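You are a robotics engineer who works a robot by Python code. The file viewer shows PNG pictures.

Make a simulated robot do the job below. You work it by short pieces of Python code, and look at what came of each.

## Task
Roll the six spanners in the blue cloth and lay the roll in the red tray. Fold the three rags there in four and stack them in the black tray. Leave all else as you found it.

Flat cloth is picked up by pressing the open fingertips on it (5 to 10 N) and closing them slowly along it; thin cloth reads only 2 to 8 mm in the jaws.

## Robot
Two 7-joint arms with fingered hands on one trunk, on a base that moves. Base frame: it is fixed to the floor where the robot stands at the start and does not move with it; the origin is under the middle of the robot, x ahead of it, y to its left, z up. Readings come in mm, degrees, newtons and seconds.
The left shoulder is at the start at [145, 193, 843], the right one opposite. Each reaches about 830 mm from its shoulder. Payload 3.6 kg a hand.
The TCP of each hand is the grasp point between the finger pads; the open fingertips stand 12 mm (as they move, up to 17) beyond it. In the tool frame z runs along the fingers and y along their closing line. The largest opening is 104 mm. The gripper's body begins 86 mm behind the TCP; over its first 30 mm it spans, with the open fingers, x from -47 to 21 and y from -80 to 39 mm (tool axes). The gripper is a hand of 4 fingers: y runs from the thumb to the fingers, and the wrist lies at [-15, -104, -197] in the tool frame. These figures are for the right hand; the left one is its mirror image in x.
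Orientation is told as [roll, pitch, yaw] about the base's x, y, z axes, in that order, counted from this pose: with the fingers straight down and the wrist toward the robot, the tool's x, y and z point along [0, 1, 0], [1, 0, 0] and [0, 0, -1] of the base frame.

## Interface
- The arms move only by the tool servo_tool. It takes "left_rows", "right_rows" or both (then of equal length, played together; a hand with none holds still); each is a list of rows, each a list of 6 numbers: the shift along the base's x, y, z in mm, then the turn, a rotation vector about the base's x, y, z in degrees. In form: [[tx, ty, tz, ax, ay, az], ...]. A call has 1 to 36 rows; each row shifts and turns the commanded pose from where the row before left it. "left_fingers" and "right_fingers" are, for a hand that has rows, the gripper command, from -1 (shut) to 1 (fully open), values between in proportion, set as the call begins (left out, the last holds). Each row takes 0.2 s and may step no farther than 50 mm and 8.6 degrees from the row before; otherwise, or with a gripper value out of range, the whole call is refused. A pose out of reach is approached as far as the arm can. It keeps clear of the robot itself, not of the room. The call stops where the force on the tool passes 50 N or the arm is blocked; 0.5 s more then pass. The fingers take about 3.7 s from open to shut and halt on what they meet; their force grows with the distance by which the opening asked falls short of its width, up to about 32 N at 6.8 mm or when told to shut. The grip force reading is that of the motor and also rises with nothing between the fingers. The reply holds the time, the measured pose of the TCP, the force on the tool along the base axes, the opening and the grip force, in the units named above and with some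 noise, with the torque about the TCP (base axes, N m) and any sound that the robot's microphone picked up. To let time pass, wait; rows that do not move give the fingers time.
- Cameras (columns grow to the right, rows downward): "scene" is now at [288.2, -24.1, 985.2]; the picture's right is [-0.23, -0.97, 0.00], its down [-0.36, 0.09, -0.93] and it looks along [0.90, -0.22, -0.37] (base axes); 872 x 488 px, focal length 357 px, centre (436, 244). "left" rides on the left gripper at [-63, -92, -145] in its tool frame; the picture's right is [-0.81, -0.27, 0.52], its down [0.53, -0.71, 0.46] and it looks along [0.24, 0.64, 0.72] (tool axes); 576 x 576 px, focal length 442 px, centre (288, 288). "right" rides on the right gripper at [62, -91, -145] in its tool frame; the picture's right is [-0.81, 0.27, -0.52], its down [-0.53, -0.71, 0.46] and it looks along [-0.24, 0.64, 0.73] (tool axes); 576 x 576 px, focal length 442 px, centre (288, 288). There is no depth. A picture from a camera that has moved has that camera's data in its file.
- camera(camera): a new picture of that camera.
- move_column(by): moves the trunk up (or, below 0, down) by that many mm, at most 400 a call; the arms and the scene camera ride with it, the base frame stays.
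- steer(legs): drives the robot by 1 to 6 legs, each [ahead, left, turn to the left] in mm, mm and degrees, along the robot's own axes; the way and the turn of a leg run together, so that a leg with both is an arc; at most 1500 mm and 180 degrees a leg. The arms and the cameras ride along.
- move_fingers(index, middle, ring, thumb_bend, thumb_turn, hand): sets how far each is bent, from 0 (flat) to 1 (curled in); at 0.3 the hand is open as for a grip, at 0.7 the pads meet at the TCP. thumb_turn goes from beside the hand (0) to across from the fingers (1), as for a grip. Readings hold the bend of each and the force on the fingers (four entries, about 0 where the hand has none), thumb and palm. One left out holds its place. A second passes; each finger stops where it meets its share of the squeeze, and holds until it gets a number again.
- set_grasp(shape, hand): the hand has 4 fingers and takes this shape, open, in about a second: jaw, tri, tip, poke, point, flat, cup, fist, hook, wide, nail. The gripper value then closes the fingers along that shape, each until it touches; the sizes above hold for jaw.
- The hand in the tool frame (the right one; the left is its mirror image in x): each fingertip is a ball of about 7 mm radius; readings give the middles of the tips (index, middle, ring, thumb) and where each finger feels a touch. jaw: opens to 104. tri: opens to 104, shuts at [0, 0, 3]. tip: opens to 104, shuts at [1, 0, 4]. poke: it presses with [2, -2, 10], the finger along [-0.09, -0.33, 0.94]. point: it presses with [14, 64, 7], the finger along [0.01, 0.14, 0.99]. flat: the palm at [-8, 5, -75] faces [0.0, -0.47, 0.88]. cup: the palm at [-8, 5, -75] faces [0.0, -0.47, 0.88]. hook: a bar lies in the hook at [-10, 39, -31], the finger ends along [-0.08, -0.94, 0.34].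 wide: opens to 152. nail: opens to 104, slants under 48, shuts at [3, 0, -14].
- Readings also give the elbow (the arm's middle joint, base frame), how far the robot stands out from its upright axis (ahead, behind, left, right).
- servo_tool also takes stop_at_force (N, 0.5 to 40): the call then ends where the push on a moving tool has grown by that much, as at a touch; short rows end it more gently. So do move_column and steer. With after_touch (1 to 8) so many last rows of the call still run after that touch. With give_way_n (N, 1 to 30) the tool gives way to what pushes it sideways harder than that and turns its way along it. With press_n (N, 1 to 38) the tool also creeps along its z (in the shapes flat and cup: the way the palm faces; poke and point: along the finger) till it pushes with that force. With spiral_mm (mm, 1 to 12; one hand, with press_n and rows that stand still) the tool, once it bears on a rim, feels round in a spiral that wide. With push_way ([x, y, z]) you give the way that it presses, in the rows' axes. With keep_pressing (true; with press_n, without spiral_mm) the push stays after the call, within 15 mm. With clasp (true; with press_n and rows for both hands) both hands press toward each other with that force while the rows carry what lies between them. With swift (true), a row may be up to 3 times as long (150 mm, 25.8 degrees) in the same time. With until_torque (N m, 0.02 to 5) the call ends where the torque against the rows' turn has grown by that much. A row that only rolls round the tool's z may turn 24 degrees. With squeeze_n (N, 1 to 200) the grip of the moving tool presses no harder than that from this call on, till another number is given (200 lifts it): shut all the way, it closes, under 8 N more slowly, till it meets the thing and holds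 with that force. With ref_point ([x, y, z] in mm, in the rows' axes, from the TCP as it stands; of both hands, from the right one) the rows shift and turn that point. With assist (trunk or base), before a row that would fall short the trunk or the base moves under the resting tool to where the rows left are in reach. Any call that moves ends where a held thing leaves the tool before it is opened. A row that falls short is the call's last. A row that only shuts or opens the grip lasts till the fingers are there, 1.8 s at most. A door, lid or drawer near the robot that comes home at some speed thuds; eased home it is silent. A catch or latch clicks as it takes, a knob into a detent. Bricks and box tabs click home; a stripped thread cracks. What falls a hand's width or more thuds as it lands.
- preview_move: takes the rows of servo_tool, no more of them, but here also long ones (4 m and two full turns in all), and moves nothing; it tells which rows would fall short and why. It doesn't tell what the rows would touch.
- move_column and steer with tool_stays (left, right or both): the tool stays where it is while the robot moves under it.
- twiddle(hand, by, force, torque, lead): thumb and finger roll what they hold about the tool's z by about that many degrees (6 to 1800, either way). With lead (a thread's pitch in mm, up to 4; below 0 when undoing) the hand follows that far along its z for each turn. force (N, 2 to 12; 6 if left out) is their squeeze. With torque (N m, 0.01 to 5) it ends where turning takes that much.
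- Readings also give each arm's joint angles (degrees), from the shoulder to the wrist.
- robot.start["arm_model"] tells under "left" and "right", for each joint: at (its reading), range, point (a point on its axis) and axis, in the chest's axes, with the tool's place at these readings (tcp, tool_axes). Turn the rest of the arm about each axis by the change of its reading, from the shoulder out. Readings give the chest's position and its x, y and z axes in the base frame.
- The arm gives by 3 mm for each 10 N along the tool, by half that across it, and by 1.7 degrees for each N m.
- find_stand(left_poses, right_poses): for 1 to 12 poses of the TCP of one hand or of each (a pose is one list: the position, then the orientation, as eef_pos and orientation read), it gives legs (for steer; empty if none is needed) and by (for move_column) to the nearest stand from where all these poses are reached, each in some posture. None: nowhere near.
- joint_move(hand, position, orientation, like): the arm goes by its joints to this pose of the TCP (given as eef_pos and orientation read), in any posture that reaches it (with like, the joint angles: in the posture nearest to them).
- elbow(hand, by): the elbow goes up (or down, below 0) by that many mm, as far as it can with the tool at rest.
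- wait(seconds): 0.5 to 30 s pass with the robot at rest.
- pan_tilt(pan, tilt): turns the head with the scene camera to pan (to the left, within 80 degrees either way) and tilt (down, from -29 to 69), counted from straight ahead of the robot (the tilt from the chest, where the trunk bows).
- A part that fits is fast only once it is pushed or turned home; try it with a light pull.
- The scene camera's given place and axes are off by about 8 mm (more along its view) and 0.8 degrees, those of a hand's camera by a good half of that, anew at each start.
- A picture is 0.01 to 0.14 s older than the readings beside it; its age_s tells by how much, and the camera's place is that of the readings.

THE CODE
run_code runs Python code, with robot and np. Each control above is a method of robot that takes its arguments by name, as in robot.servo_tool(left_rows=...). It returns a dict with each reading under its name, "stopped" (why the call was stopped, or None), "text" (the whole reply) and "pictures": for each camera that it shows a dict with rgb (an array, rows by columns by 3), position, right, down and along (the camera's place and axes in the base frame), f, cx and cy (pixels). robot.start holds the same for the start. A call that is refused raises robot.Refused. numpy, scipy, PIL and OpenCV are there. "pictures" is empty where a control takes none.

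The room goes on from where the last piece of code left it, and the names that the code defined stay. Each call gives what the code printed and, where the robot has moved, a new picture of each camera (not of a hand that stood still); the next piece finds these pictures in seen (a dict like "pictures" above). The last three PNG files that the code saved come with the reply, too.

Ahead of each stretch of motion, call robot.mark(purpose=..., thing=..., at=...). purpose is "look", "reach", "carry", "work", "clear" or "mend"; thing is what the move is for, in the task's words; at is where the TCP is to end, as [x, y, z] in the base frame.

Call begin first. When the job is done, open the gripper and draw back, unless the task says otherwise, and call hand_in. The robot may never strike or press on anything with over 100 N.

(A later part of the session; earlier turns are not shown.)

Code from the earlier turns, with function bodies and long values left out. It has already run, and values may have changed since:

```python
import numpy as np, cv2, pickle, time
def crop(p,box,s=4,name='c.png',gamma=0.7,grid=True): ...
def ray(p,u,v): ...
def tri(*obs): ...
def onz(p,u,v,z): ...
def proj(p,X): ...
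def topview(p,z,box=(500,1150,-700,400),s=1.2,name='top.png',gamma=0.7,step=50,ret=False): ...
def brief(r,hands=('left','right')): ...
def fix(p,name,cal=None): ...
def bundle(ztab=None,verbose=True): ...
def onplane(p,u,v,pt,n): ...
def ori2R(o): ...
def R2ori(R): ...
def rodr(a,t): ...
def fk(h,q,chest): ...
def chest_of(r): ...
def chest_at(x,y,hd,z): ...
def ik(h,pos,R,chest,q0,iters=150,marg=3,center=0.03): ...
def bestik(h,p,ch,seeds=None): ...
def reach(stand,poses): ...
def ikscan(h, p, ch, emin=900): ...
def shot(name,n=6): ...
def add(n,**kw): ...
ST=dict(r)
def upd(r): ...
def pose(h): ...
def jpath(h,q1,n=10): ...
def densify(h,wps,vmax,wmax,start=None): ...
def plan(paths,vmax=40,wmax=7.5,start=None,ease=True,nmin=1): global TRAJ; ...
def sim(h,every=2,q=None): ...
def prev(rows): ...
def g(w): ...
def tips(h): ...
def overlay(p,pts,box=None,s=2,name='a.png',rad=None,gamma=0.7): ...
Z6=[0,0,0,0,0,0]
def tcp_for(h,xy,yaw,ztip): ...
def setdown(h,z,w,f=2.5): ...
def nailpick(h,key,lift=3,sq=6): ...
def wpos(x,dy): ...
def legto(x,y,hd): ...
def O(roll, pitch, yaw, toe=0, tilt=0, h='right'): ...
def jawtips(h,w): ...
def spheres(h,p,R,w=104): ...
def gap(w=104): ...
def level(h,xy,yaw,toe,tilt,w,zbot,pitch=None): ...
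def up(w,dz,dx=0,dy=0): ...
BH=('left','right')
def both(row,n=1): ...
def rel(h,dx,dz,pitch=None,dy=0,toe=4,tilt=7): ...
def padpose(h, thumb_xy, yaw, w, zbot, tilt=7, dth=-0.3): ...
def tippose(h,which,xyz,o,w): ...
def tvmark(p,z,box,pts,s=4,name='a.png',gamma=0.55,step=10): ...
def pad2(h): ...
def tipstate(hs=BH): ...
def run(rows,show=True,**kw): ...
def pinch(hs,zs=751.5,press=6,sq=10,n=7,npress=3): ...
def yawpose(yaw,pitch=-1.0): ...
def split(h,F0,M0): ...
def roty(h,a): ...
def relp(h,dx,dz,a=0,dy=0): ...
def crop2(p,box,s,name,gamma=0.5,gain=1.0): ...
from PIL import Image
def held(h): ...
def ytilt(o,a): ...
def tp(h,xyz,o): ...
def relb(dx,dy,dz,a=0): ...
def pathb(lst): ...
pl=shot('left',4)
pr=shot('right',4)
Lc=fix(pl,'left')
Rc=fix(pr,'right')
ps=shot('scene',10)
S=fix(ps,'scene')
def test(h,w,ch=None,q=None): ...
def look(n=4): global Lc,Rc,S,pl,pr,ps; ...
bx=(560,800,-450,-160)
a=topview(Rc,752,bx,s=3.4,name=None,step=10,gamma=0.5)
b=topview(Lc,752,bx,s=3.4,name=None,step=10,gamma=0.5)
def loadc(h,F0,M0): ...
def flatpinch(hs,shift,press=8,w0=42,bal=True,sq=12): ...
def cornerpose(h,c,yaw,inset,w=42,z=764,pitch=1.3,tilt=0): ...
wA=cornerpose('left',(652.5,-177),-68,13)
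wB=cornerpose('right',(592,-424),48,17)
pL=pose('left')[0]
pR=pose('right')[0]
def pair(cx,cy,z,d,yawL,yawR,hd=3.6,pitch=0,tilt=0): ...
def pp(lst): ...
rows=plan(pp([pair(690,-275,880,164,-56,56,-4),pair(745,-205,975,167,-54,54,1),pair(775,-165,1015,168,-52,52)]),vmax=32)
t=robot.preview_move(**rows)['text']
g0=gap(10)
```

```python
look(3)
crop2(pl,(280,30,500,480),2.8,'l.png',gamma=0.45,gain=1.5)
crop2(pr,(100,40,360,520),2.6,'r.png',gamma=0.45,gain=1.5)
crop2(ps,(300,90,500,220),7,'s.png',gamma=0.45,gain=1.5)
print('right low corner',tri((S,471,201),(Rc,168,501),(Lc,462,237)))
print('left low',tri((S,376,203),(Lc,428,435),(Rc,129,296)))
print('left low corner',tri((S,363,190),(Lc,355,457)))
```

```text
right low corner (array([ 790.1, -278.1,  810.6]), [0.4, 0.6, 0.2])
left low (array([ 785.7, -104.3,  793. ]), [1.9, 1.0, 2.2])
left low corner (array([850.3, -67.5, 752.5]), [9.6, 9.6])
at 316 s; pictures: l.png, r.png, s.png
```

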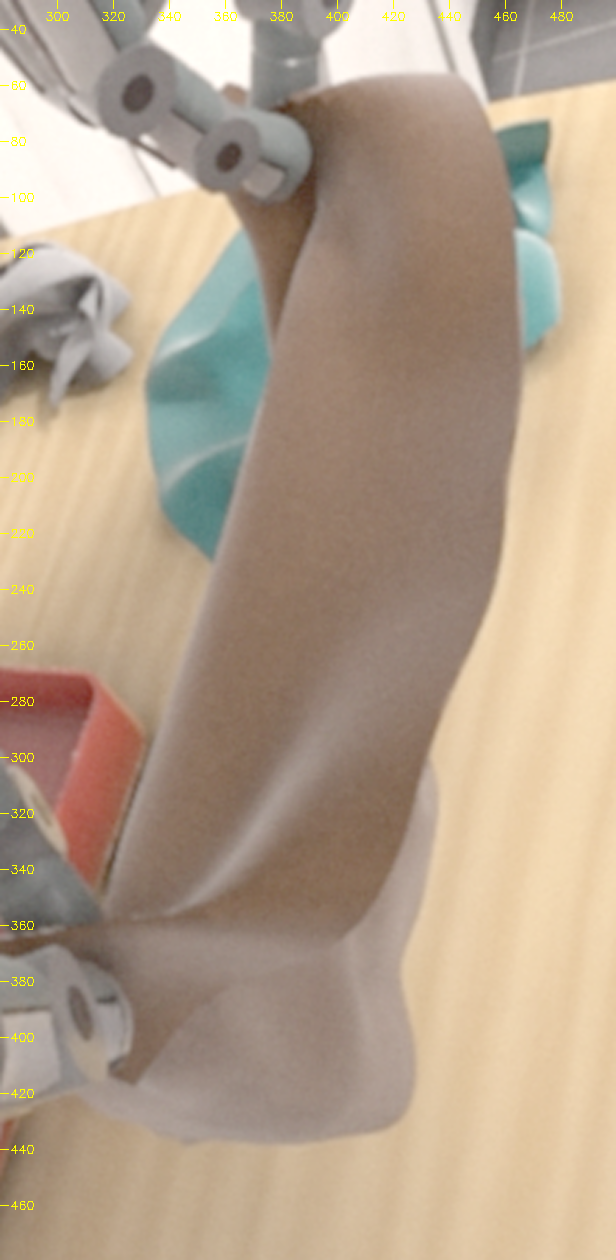

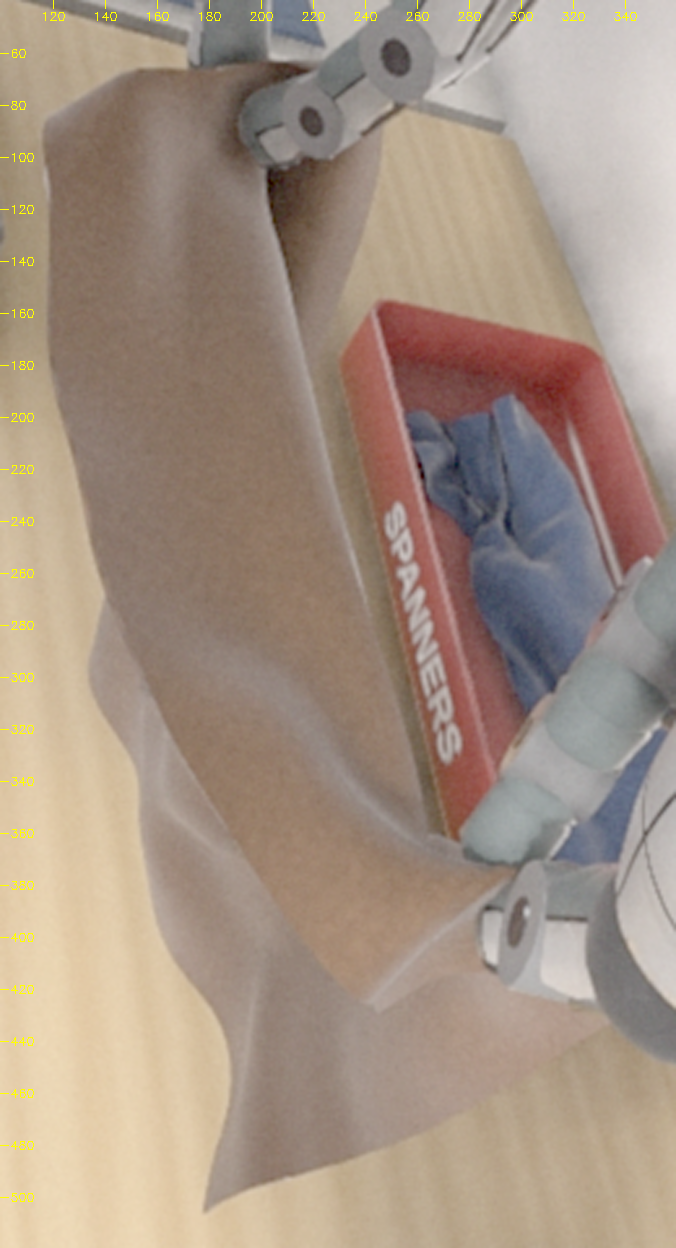

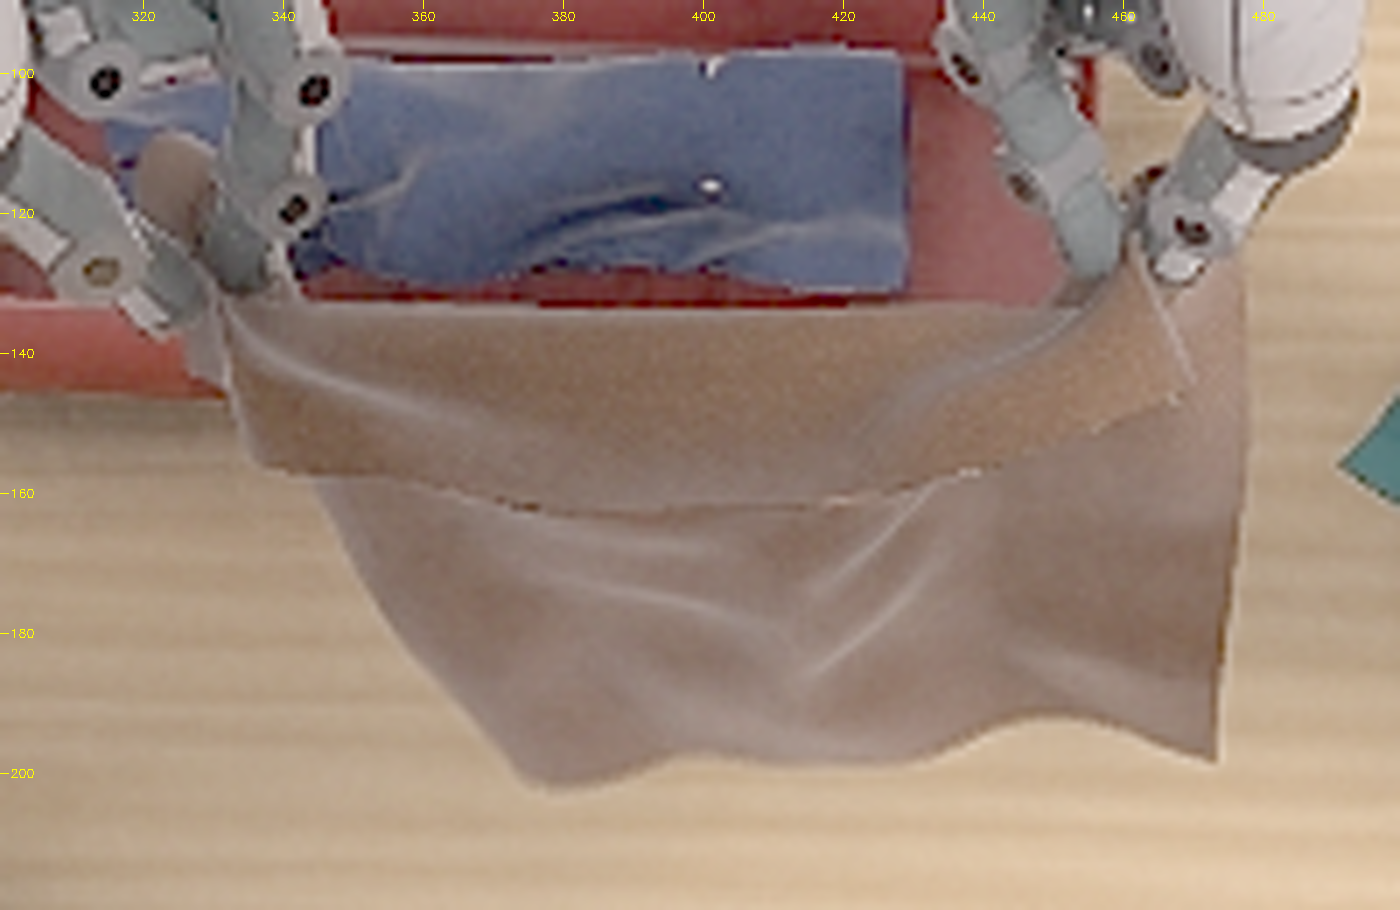

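```python
print(onz(Lc,345,437,795).round(0),onz(Lc,355,457,795).round(0))
rows=plan(pp([pair(745,-165,988,172,-18,25)]),vmax=20,wmax=5)
t=robot.preview_move(**rows)['text'];print(t[:100]);g0=gap(10)
if 'every row' in t and g0>10:
    robot.mark(purpose='work',thing='the brown rag (first fold)',at=[740,-79,988])
    run(rows);tipstate()
```

```text
[854. -82. 795.] [840. -70. 795.]
every row is in reach
left fingertips at the last pose, as now bent (base frame): [[746.0, -84.0, 98
min gap between hands 78 mm at row 0, end 79
stopped: None clock 318.1
  left pos [739.4, -79.6, 988.0] ori [0.0, 0.0, -14.4] F [-0.2, -0.2, 0.0] w 6.1 gf 12.2 ff [0.0, 0.0, 0.0, 0.0, 0.0, 0.0] q [55.6, 54.8, -60.1, 132.5, 35.2, -75.3, 52.3]
  right pos [750.9, -250.9, 987.8] ori [0.0, -0.2, 29.1] F [0.0, 0.5, -0.1] w 5.0 gf 12.5 ff [0.0, 0.1, 0.0, 0.0, 0.0, 0.0] q [40.2, 27.5, -42.4, 128.1, 24.8, -91.4, 31.4]
   left w 6.1 gf 12.2 d 13.5 [-3.   6.4  3.1] [ 0.1 -6.7  2.5] z [984.9 985.5] F [-0.2, -0.2, 0.0]
   right w 5.0 gf 12.5 d 13.5 [2.3 5.2 1.3] [-4.9 -6.1  0. ] z [986.5 987.8] F [0.0, 0.5, -0.1]
at 318 s; pictures: scene, right, left
```

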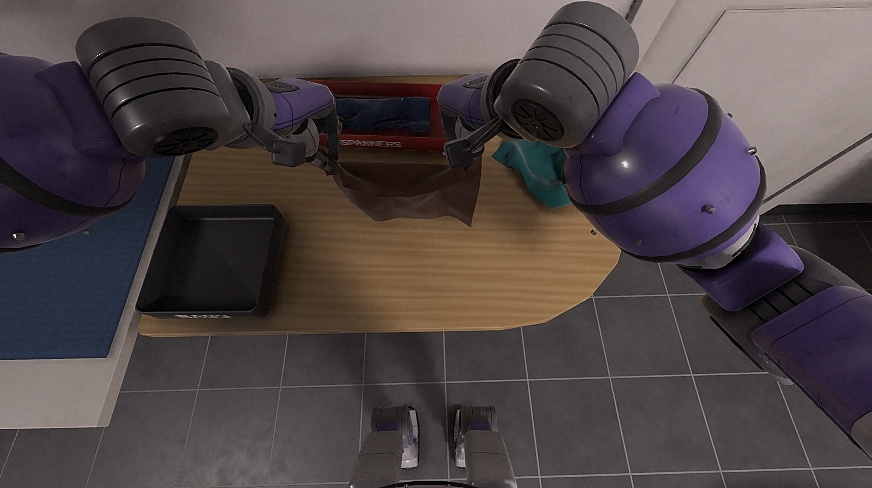

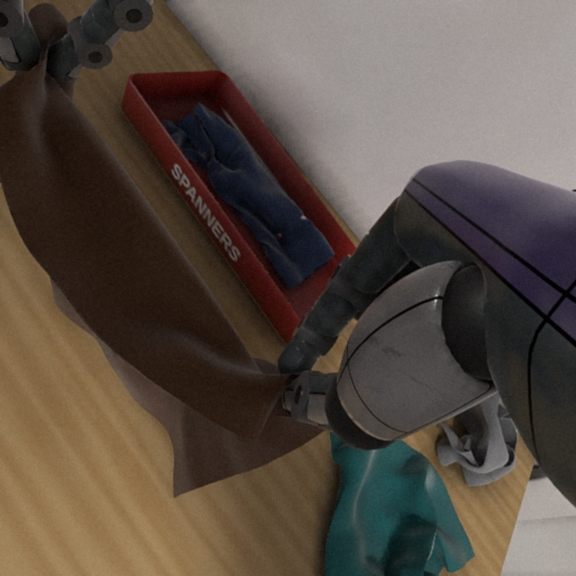

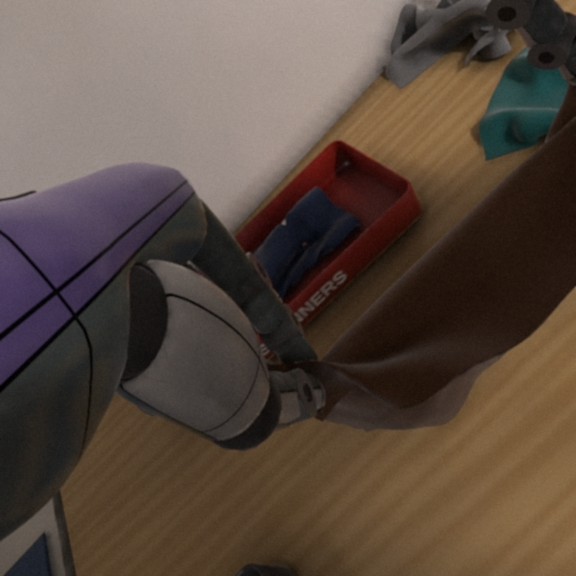

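```python
rows=plan(pp([pair(765,-168,970,172,-18,25),pair(808,-178,938,172,-18,25),pair(868,-186,888,172,-20,26),pair(918,-188,848,172,-24,28)]),vmax=20,wmax=5)
t=robot.preview_move(**rows)['text'];print(t[:100]);g0=gap(10)
if 'every row' in t and g0>10:
    robot.mark(purpose='work',thing='the brown rag (first fold)',at=[913,-102,848])
    run(rows);tipstate()
```

```text
every row is in reach
left fingertips at the last pose, as now bent (base frame): [[919.0, -107.0, 8
min gap between hands 79 mm at row 4, end 96
stopped: None clock 322.5
  left pos [912.9, -102.0, 848.8] ori [0.2, -0.1, -20.5] F [-0.1, -0.5, 0.0] w 6.1 gf 11.6 ff [0.0, 0.1, 0.0, 0.0, 0.1, 0.0] q [61.5, 28.3, -67.3, 73.5, 41.4, -45.5, 23.4]
  right pos [922.7, -273.6, 848.1] ori [-0.1, 0.0, 31.2] F [-0.1, 0.4, -0.4] w 5.0 gf 12.2 ff [0.0, 0.0, 0.0, 0.0, 0.0, 0.0] q [50.1, 18.4, -43.4, 71.8, 34.0, -54.2, 4.5]
   left w 6.1 gf 11.6 d 13.5 [-3.   6.4  3.1] [ 0.1 -6.7  2.5] z [845.7 846.3] F [-0.1, -0.5, 0.0]
   right w 5.0 gf 12.2 d 13.5 [2.3 5.2 1.3] [-4.9 -6.1  0. ] z [846.8 848.1] F [-0.1, 0.4, -0.4]
at 323 s; pictures: scene, right, left
```

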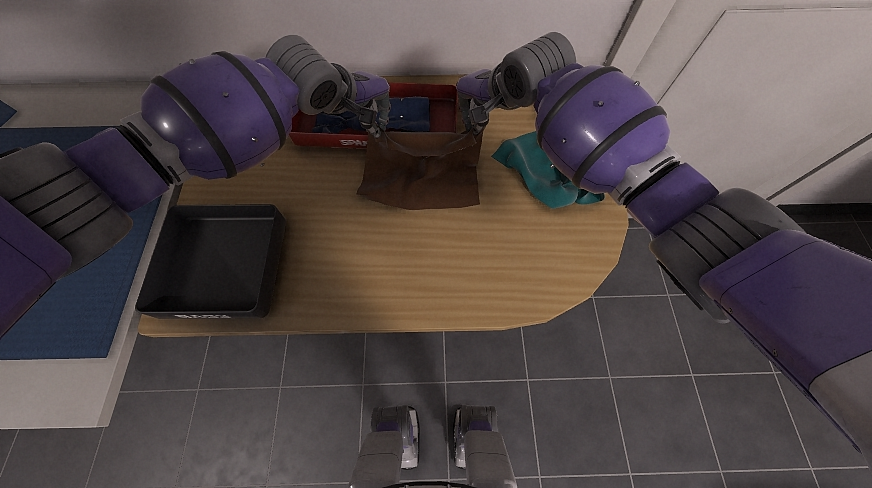

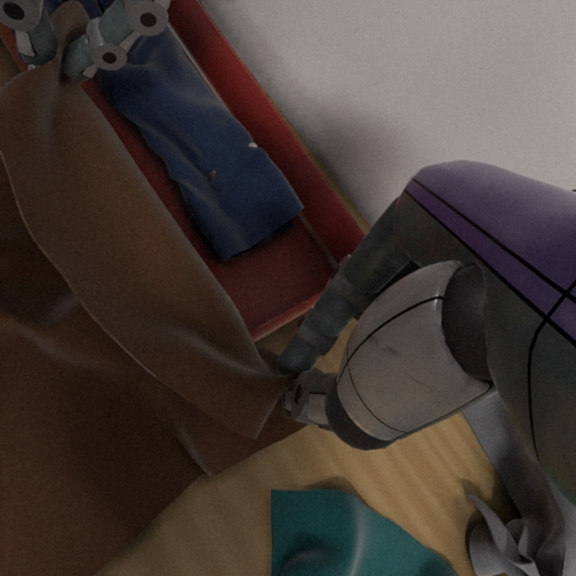

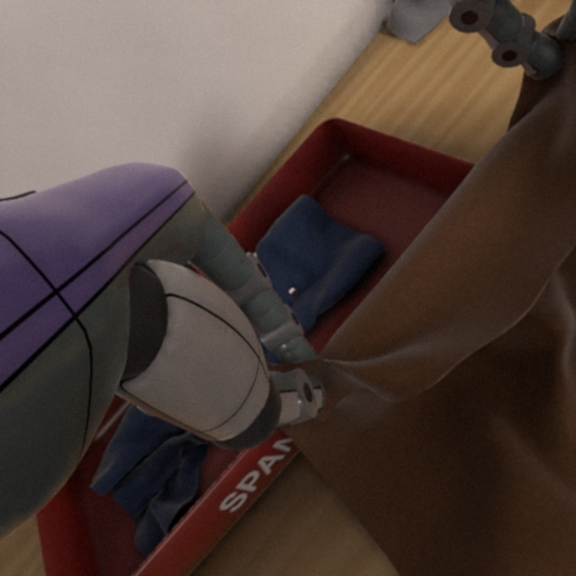

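```python
look(4)
topview(S,752,(760,1010,-350,-10),s=4,name='a.png',step=10,gamma=0.45)
crop2(ps,(340,110,500,225),9,'s.png',gamma=0.42,gain=1.6)
print(onz(S,357,193,752),onz(S,480,204,752))
```

```text
[832.8 -54.  752. ] [ 819.8 -299.7  752. ]
at 323 s; pictures: a.png, s.png
```

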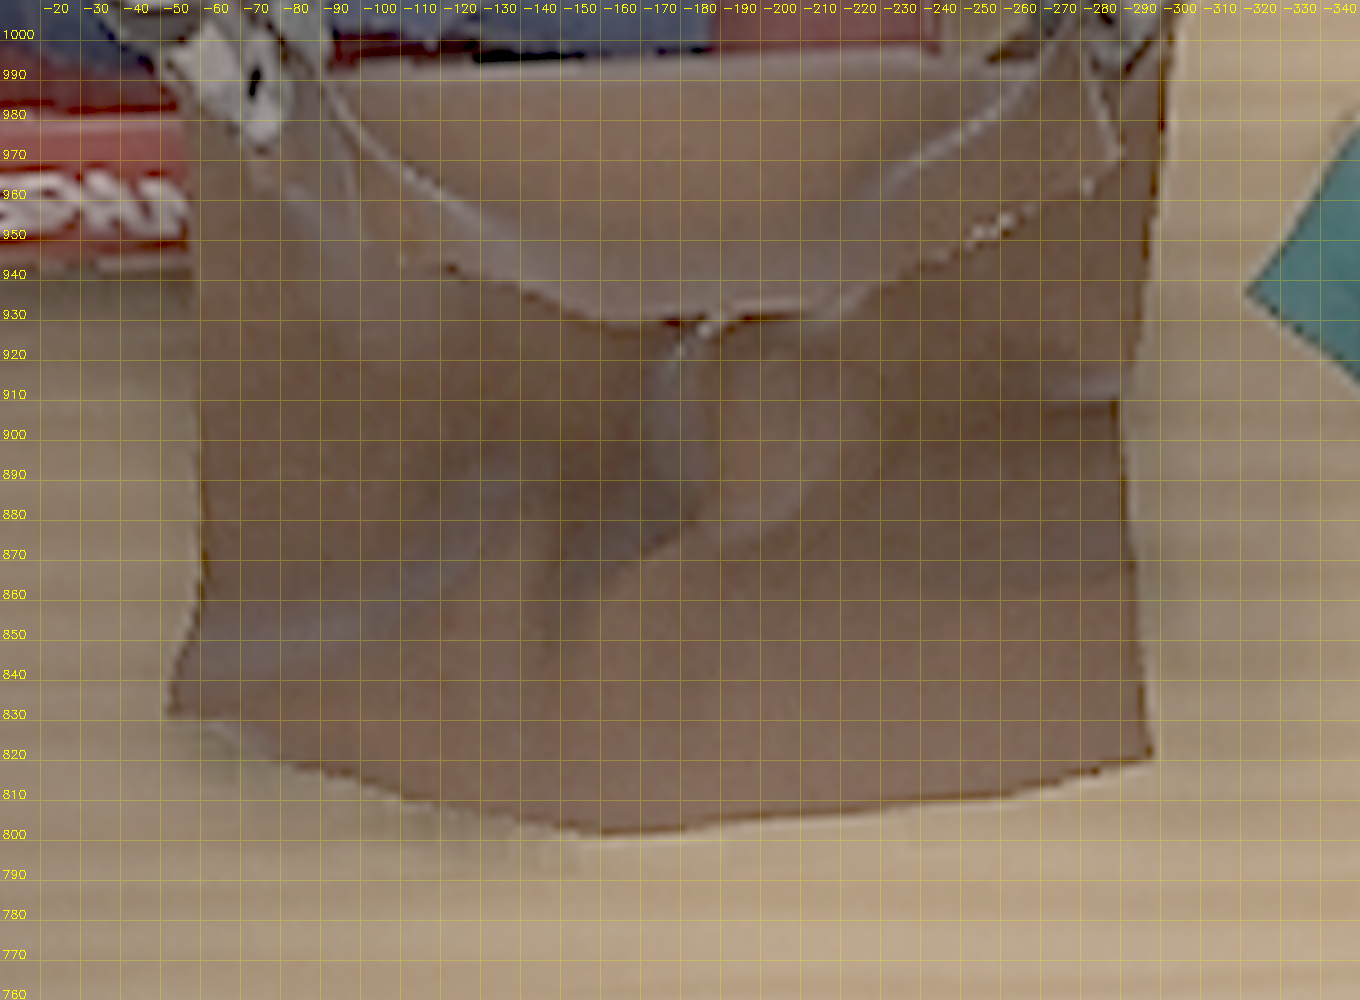

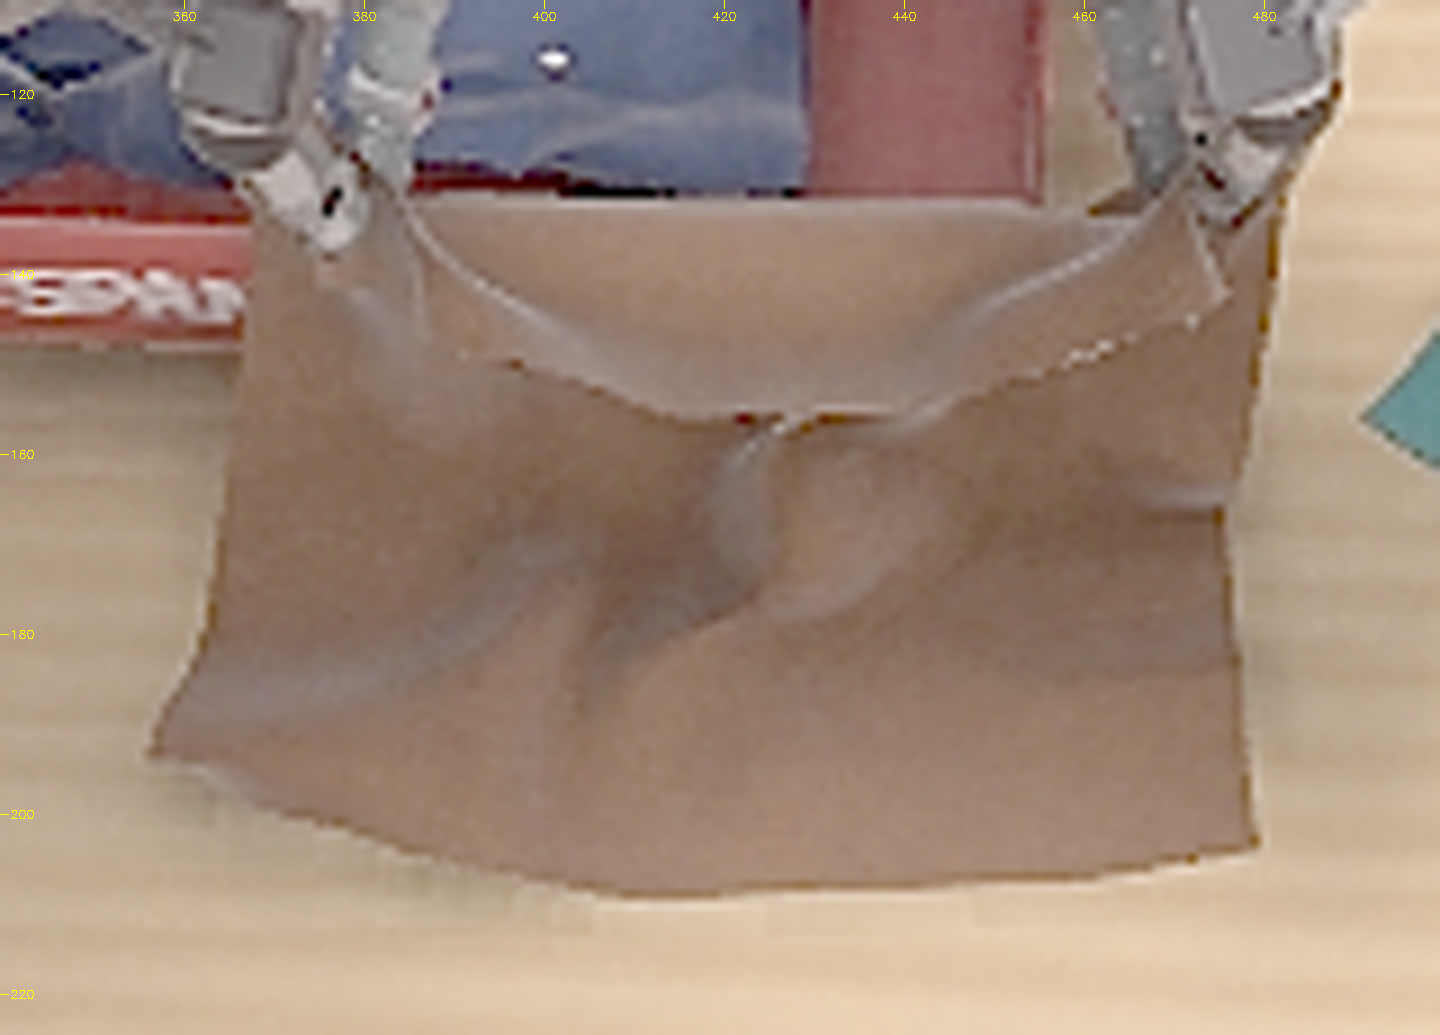

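```python
rows=plan(pp([pair(919,-184,836,172,-28,32,2),pair(895,-180,824,171,-36,38,1),pair(863,-177,803,170,-46,46,0),pair(857,-176,786,169,-48,48,0),pair(862,-176,769,168,-48,48,0)]),vmax=14,wmax=5)
t=robot.preview_move(**rows)['text'];print(t[:100]);g0=gap(36)
def release(hs,w=36,shift=10,n=7,rise=0):
    rows={}
    for h in hs:
        y=pose(h)[1][:,1].copy();y[2]=0;y/=np.linalg.norm(y)
        rows[h+'_rows']=[list(-y*shift/n+[0,0,rise/n])+[0,0,0]]*n
    return run(rows,show=False,**{h+'_fingers':g(w) for h in hs})
if 'every row' in t and g0>10:
    robot.mark(purpose='work',thing='the brown rag (first fold)',at=[862,-92,769])
    run(rows);tipstate()
    robot.mark(purpose='clear',thing='the brown rag',at=[830,-60,850])
    release(BH,40,14,6,4)
    run(plan(pp([pair(850,-176,805,195,-48,48,0),pair(835,-176,850,230,-55,62,0)]),vmax=25))
```

```text
every row is in reach
left fingertips at the last pose, as now bent (base frame): [[865.0, -99.0, 76
min gap between hands 81 mm at row 10, end 81
stopped: None clock 325.1
  left pos [862.4, -91.3, 767.8] ori [0.2, 0.1, -47.7] F [0.0, -0.1, -0.1] w 6.1 gf 11.9 ff [0.0, 0.0, 0.0, 0.1, 0.1, 0.1] q [57.9, 29.1, -72.9, 61.3, 78.4, -32.5, -32.1]
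  right pos [861.8, -260.0, 769.0] ori [0.2, 0.0, 48.1] F [-0.3, 0.7, -0.1] w 5.0 gf 12.0 ff [0.0, 0.0, 0.0, 0.0, 0.0, 0.0] q [44.1, 19.7, -48.7, 67.6, 47.2, -43.3, -17.7]
   left w 6.1 gf 11.9 d 13.5 [-3.   6.4  3.1] [ 0.1 -6.7  2.5] z [764.7 765.3] F [0.0, -0.1, -0.1]
   right w 5.0 gf 12.0 d 13.5 [2.3 5.2 1.3] [-4.9 -6.1  0. ] z [767.7 769. ] F [-0.3, 0.7, -0.1]
stopped: None clock 328.2
  left pos [834.9, -60.9, 849.4] ori [-0.2, 0.2, -55.0] F [-0.1, 0.4, -0.3] w 40.1 gf 0.1 ff [0.0, 0.0, 0.0, 0.1, 0.0, 0.1] q [62.1, 43.0, -72.7, 81.3, 82.1, -41.3, -31.7]
  right pos [834.6, -291.4, 849.8] ori [-0.2, 0.1, 62.1] F [-0.2, -0.1, -0.6] w 39.3 gf 0.0 ff [0.0, 0.0, 0.1, 0.0, 0.1, 0.1] q [45.7, 32.0, -47.8, 86.5, 60.2, -55.7, -26.9]
at 328 s; pictures: scene, right, left
```

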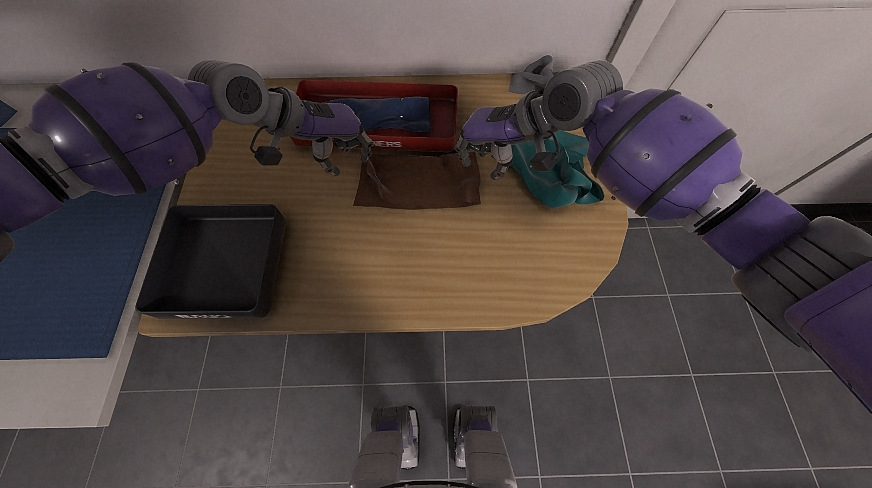

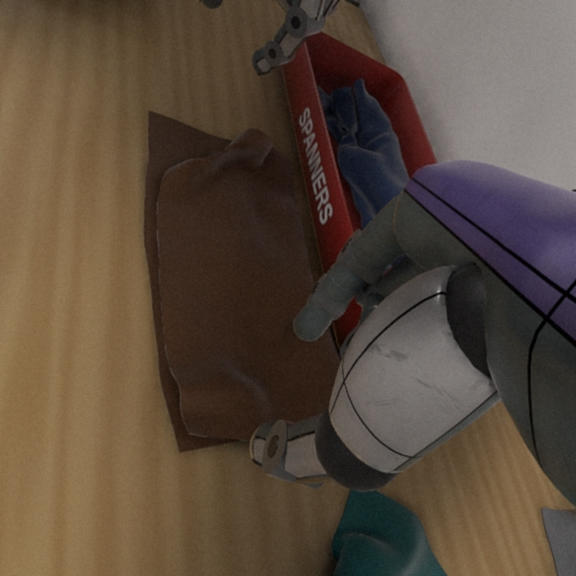

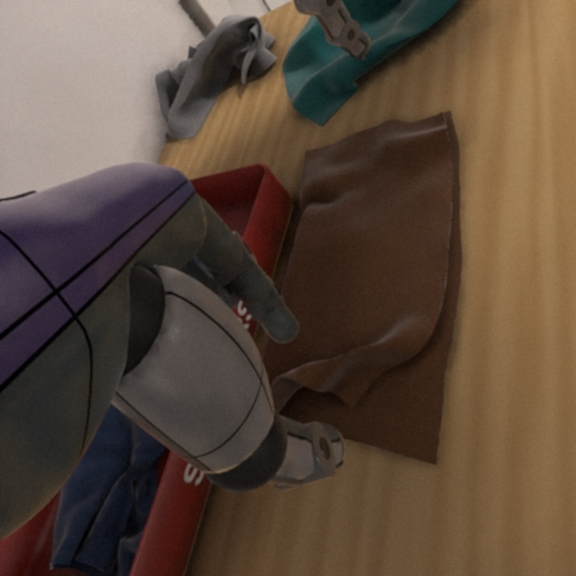

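```python
look(5)
crop2(pl,(250,280,480,480),6,'l.png',gamma=0.42,gain=1.6)
crop2(pr,(130,90,330,290),6,'r.png',gamma=0.42,gain=1.6)
bx=(790,960,-320,-20)
ims=[topview(p,755,bx,s=3.4,name=None,step=10,gamma=0.4) for p in (Lc,Rc,S)]
Image.fromarray(np.vstack(ims)).save('a.png')
```

```text
at 328 s; pictures: l.png, r.png, a.png
```

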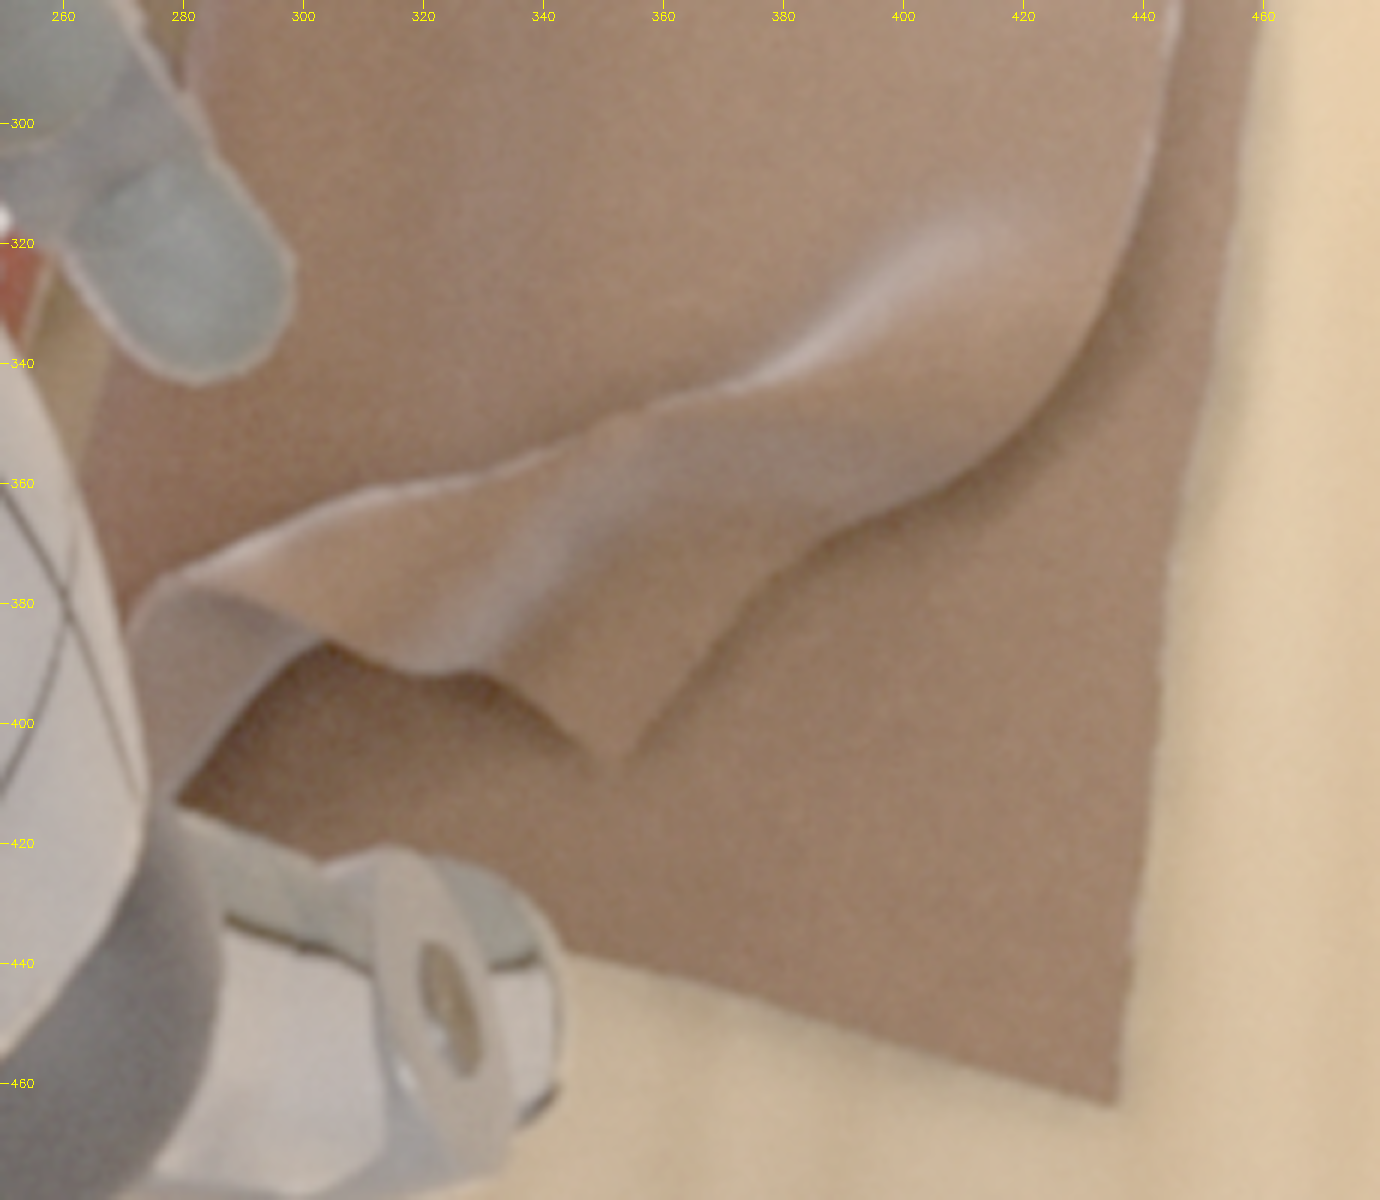

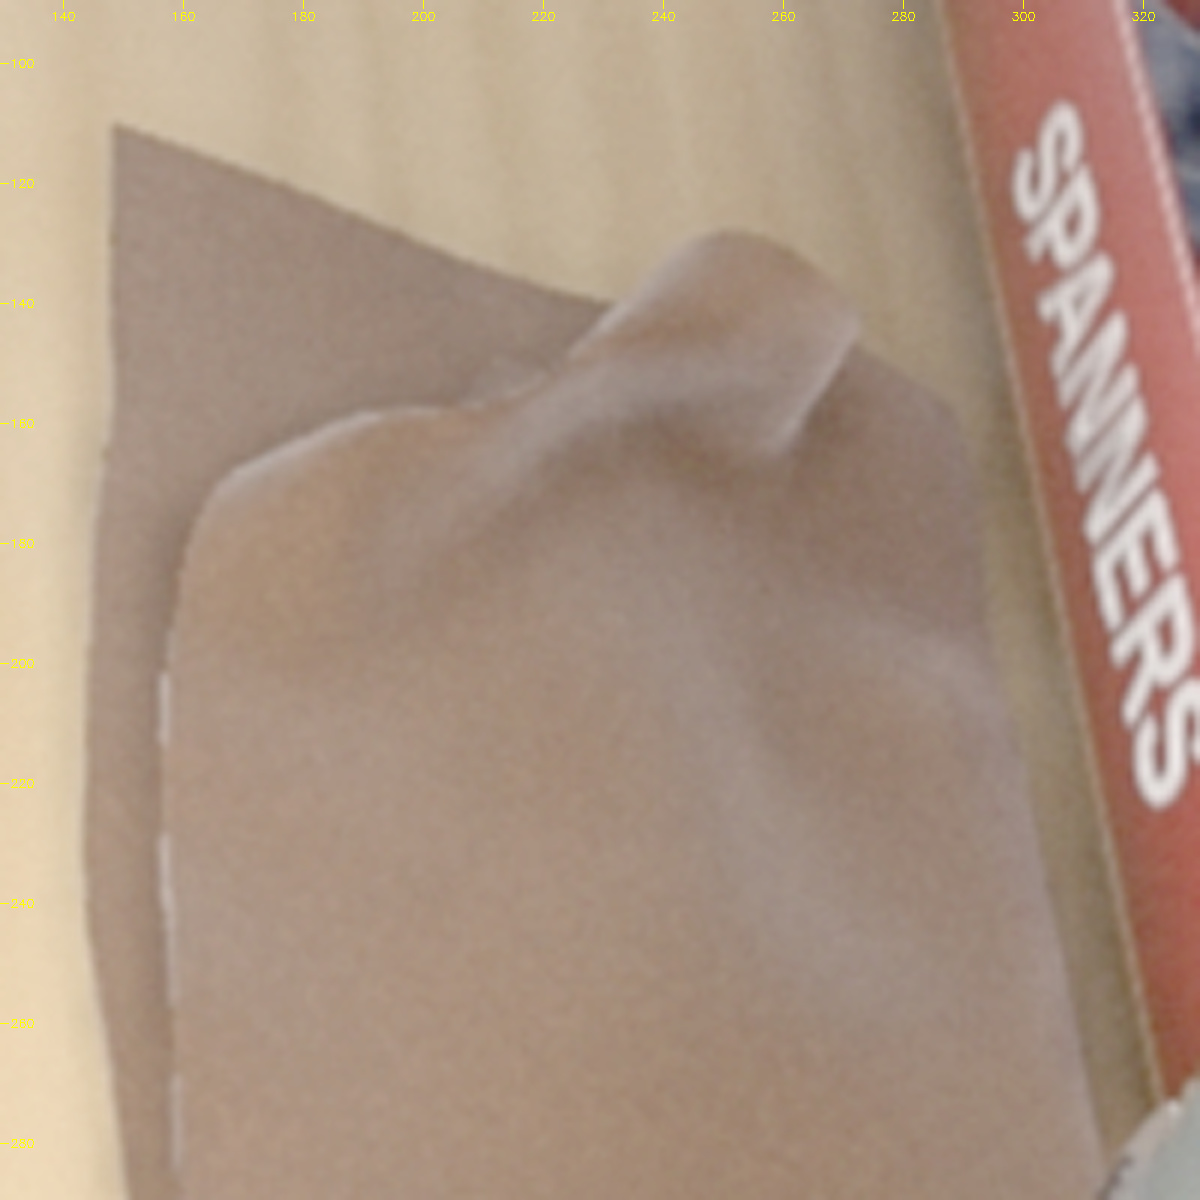

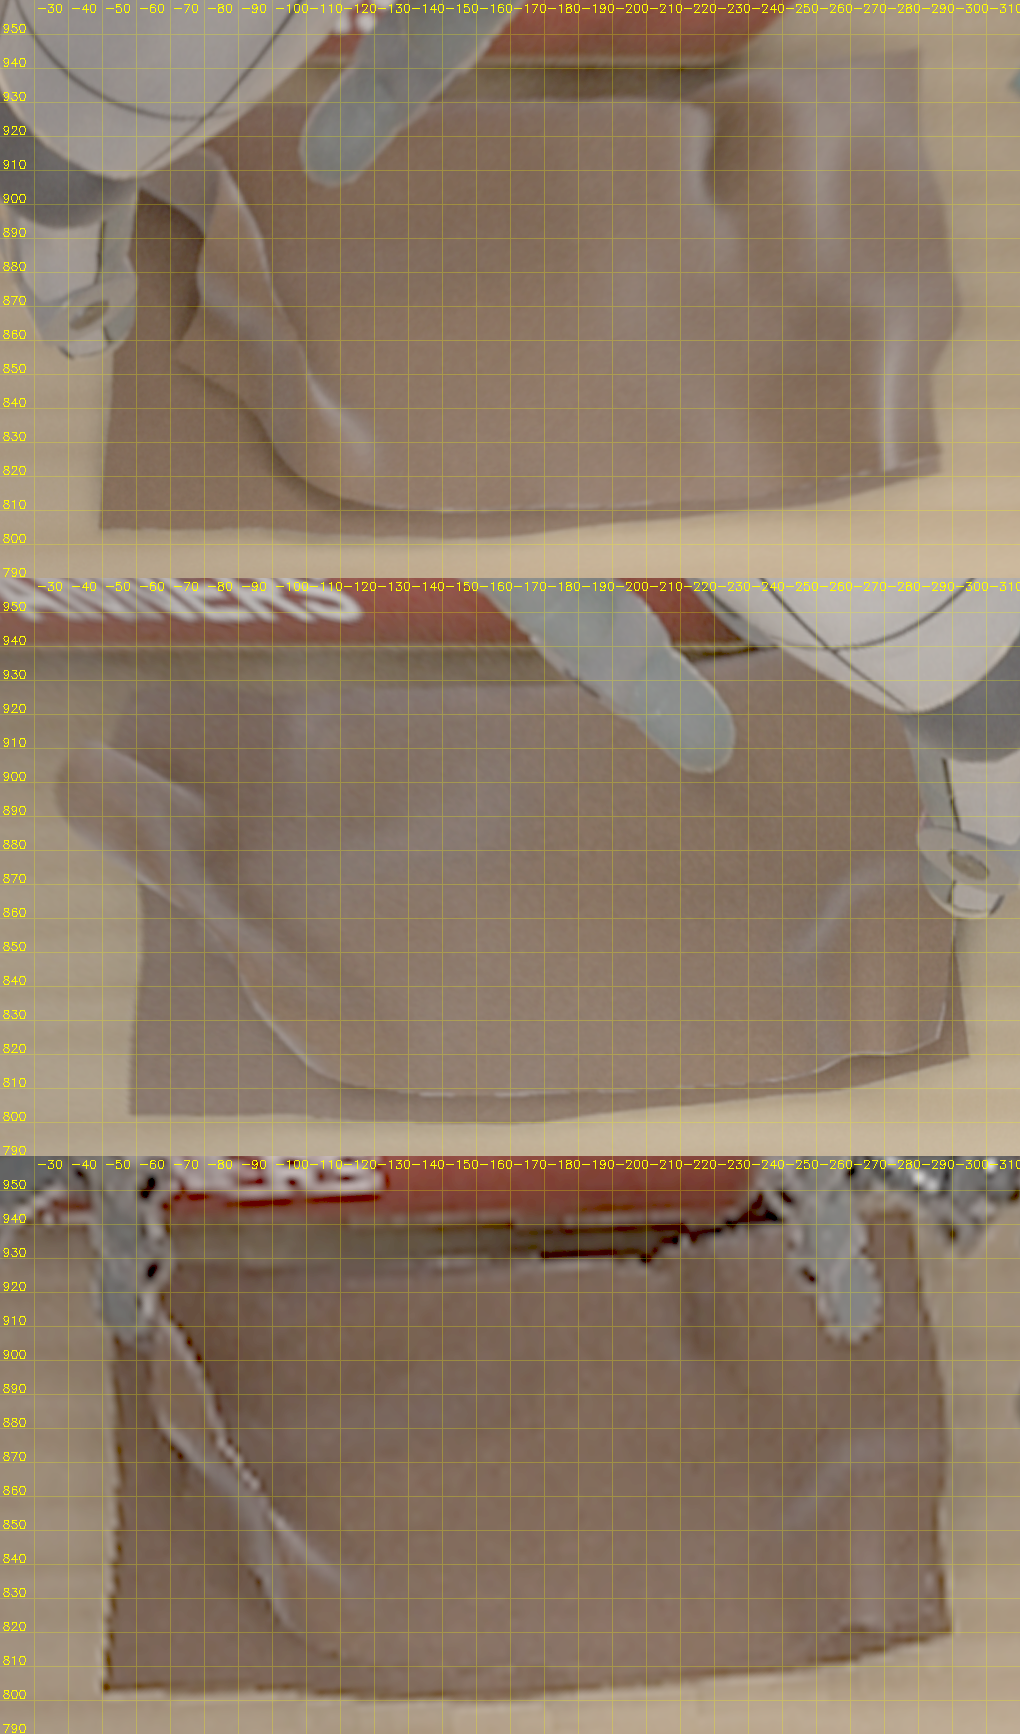

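```python
print(onz(Lc,351,407,753).round(1), tri((Lc,280,376),(Rc,252,128)))
def twotip(h,th,ix,z,pitch=1.0):
    th=np.array(th,float);ix=np.array(ix,float);d=ix-th;D=np.linalg.norm(d);yaw=np.degrees(np.arctan2(d[1],d[0]))
    return tippose(h,'thumb',[th[0],th[1],z],yawpose(yaw,pitch),D-15),D-15
w0,o0=twotip('left',(859,-81),(887,-113),765);w1,o1=twotip('left',(817,-62),(887,-113),765)
print(np.round(w0,1),o0,np.round(w1,1),o1)
robot.mark(purpose='mend',thing='the bunched corner of the brown rag',at=[float(v) for v in w0[:3]])
run(plan({'left':[up(w0,45,-4,4),w0]},vmax=22),left_fingers=g(o0),show=False)
run({'left_rows':[Z6]*2},press_n=4,show=False);tipstate(['left'])
p,R=pose('left');n=8
dp=(np.array(w1[:3])-np.array(w0[:3]))/n;dyaw=(w1[5]-w0[5])/n
run({'left_rows':[[dp[0],dp[1],0,0,0,dyaw]]*n},press_n=4,left_fingers=g(o1),show=False);tipstate(['left']);print(tips('left').round(0))
robot.mark(purpose='reach',thing='the left end of the half-folded brown rag',at=[866,-92,805])
p=pose('left')[0]
run(plan({'left':[[p[0],p[1],p[2]+22]+w1[3:],[864,-88,812]+yawpose(-86,0.5)]},vmax=22),left_fingers=g(42),show=False)
```

```text
[856.5 -71.8 753. ] (array([878. , -75.5, 788.8]), [6.5, 6.5])
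[873.  -97.  767.6   0.    1.  -48.8] 27.5205832509386 [852.  -87.5 767.2   0.    1.  -36.1] 71.6083136886985
   left w 29.6 gf 11.6 d 42.4 [-1.  21.3  3.4] [  0.3 -21.1   2.7] z [760.9 762.2] F [-0.1, 0.4, 0.2]
   left w 74.3 gf 2.6 d 88.6 [ 0.3 44.6  4.5] [ -0.2 -44.    3. ] z [757.9 759.8] F [0.6, -0.8, 3.7]
[[ 890. -114.  758.]
 [ 855.  -79.  809.]
 [ 862.  -64.  817.]
 [ 818.  -62.  760.]]
STOPPED stopped in row 3 (left hand): the held thing left the tool; the commanded pose is now the measured one
at 334 s; pictures: scene, left
```

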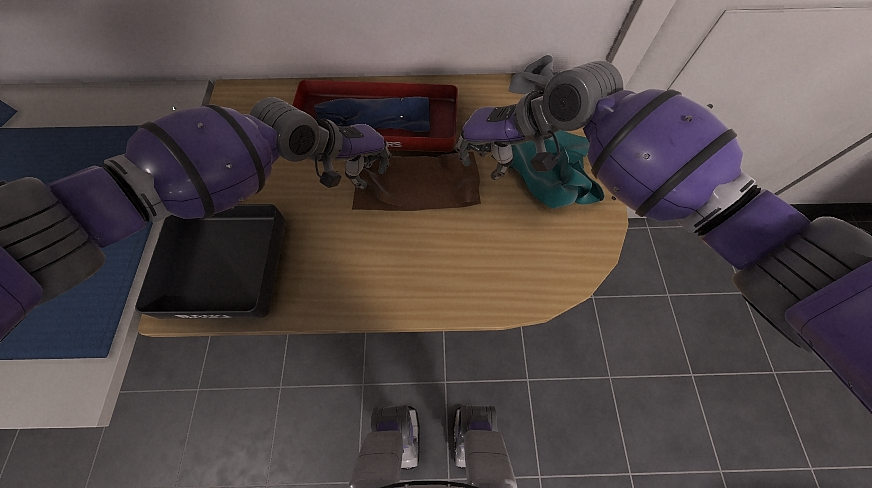

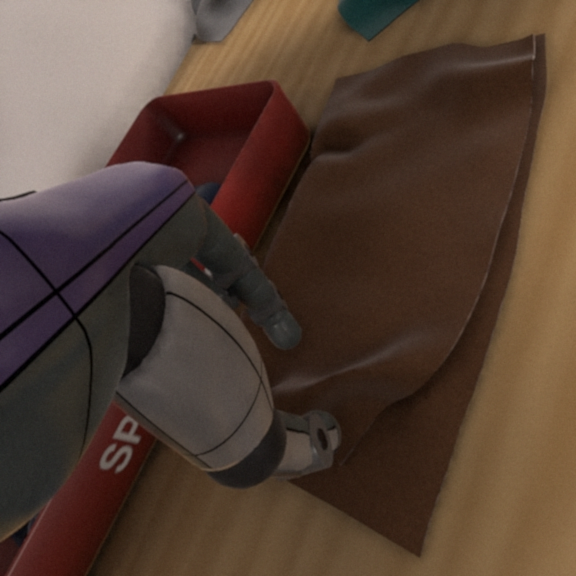

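```python
look(5)
crop2(pl,(250,300,500,570),5,'l.png',gamma=0.42,gain=1.6)
crop2(pr,(130,70,330,270),6,'r.png',gamma=0.42,gain=1.6)
bx=(790,960,-200,-20)
ims=[topview(p,754,bx,s=4,name=None,step=10,gamma=0.4) for p in (Lc,Rc)]
Image.fromarray(np.hstack(ims)).save('a.png');print(pose('left')[0],ST['left_orientation'],ST['left_width'])
```

```text
[851.9 -87.2 786.6] [0.4, 1.4, -41.7] 38.6
at 334 s; pictures: l.png, r.png, a.png
```

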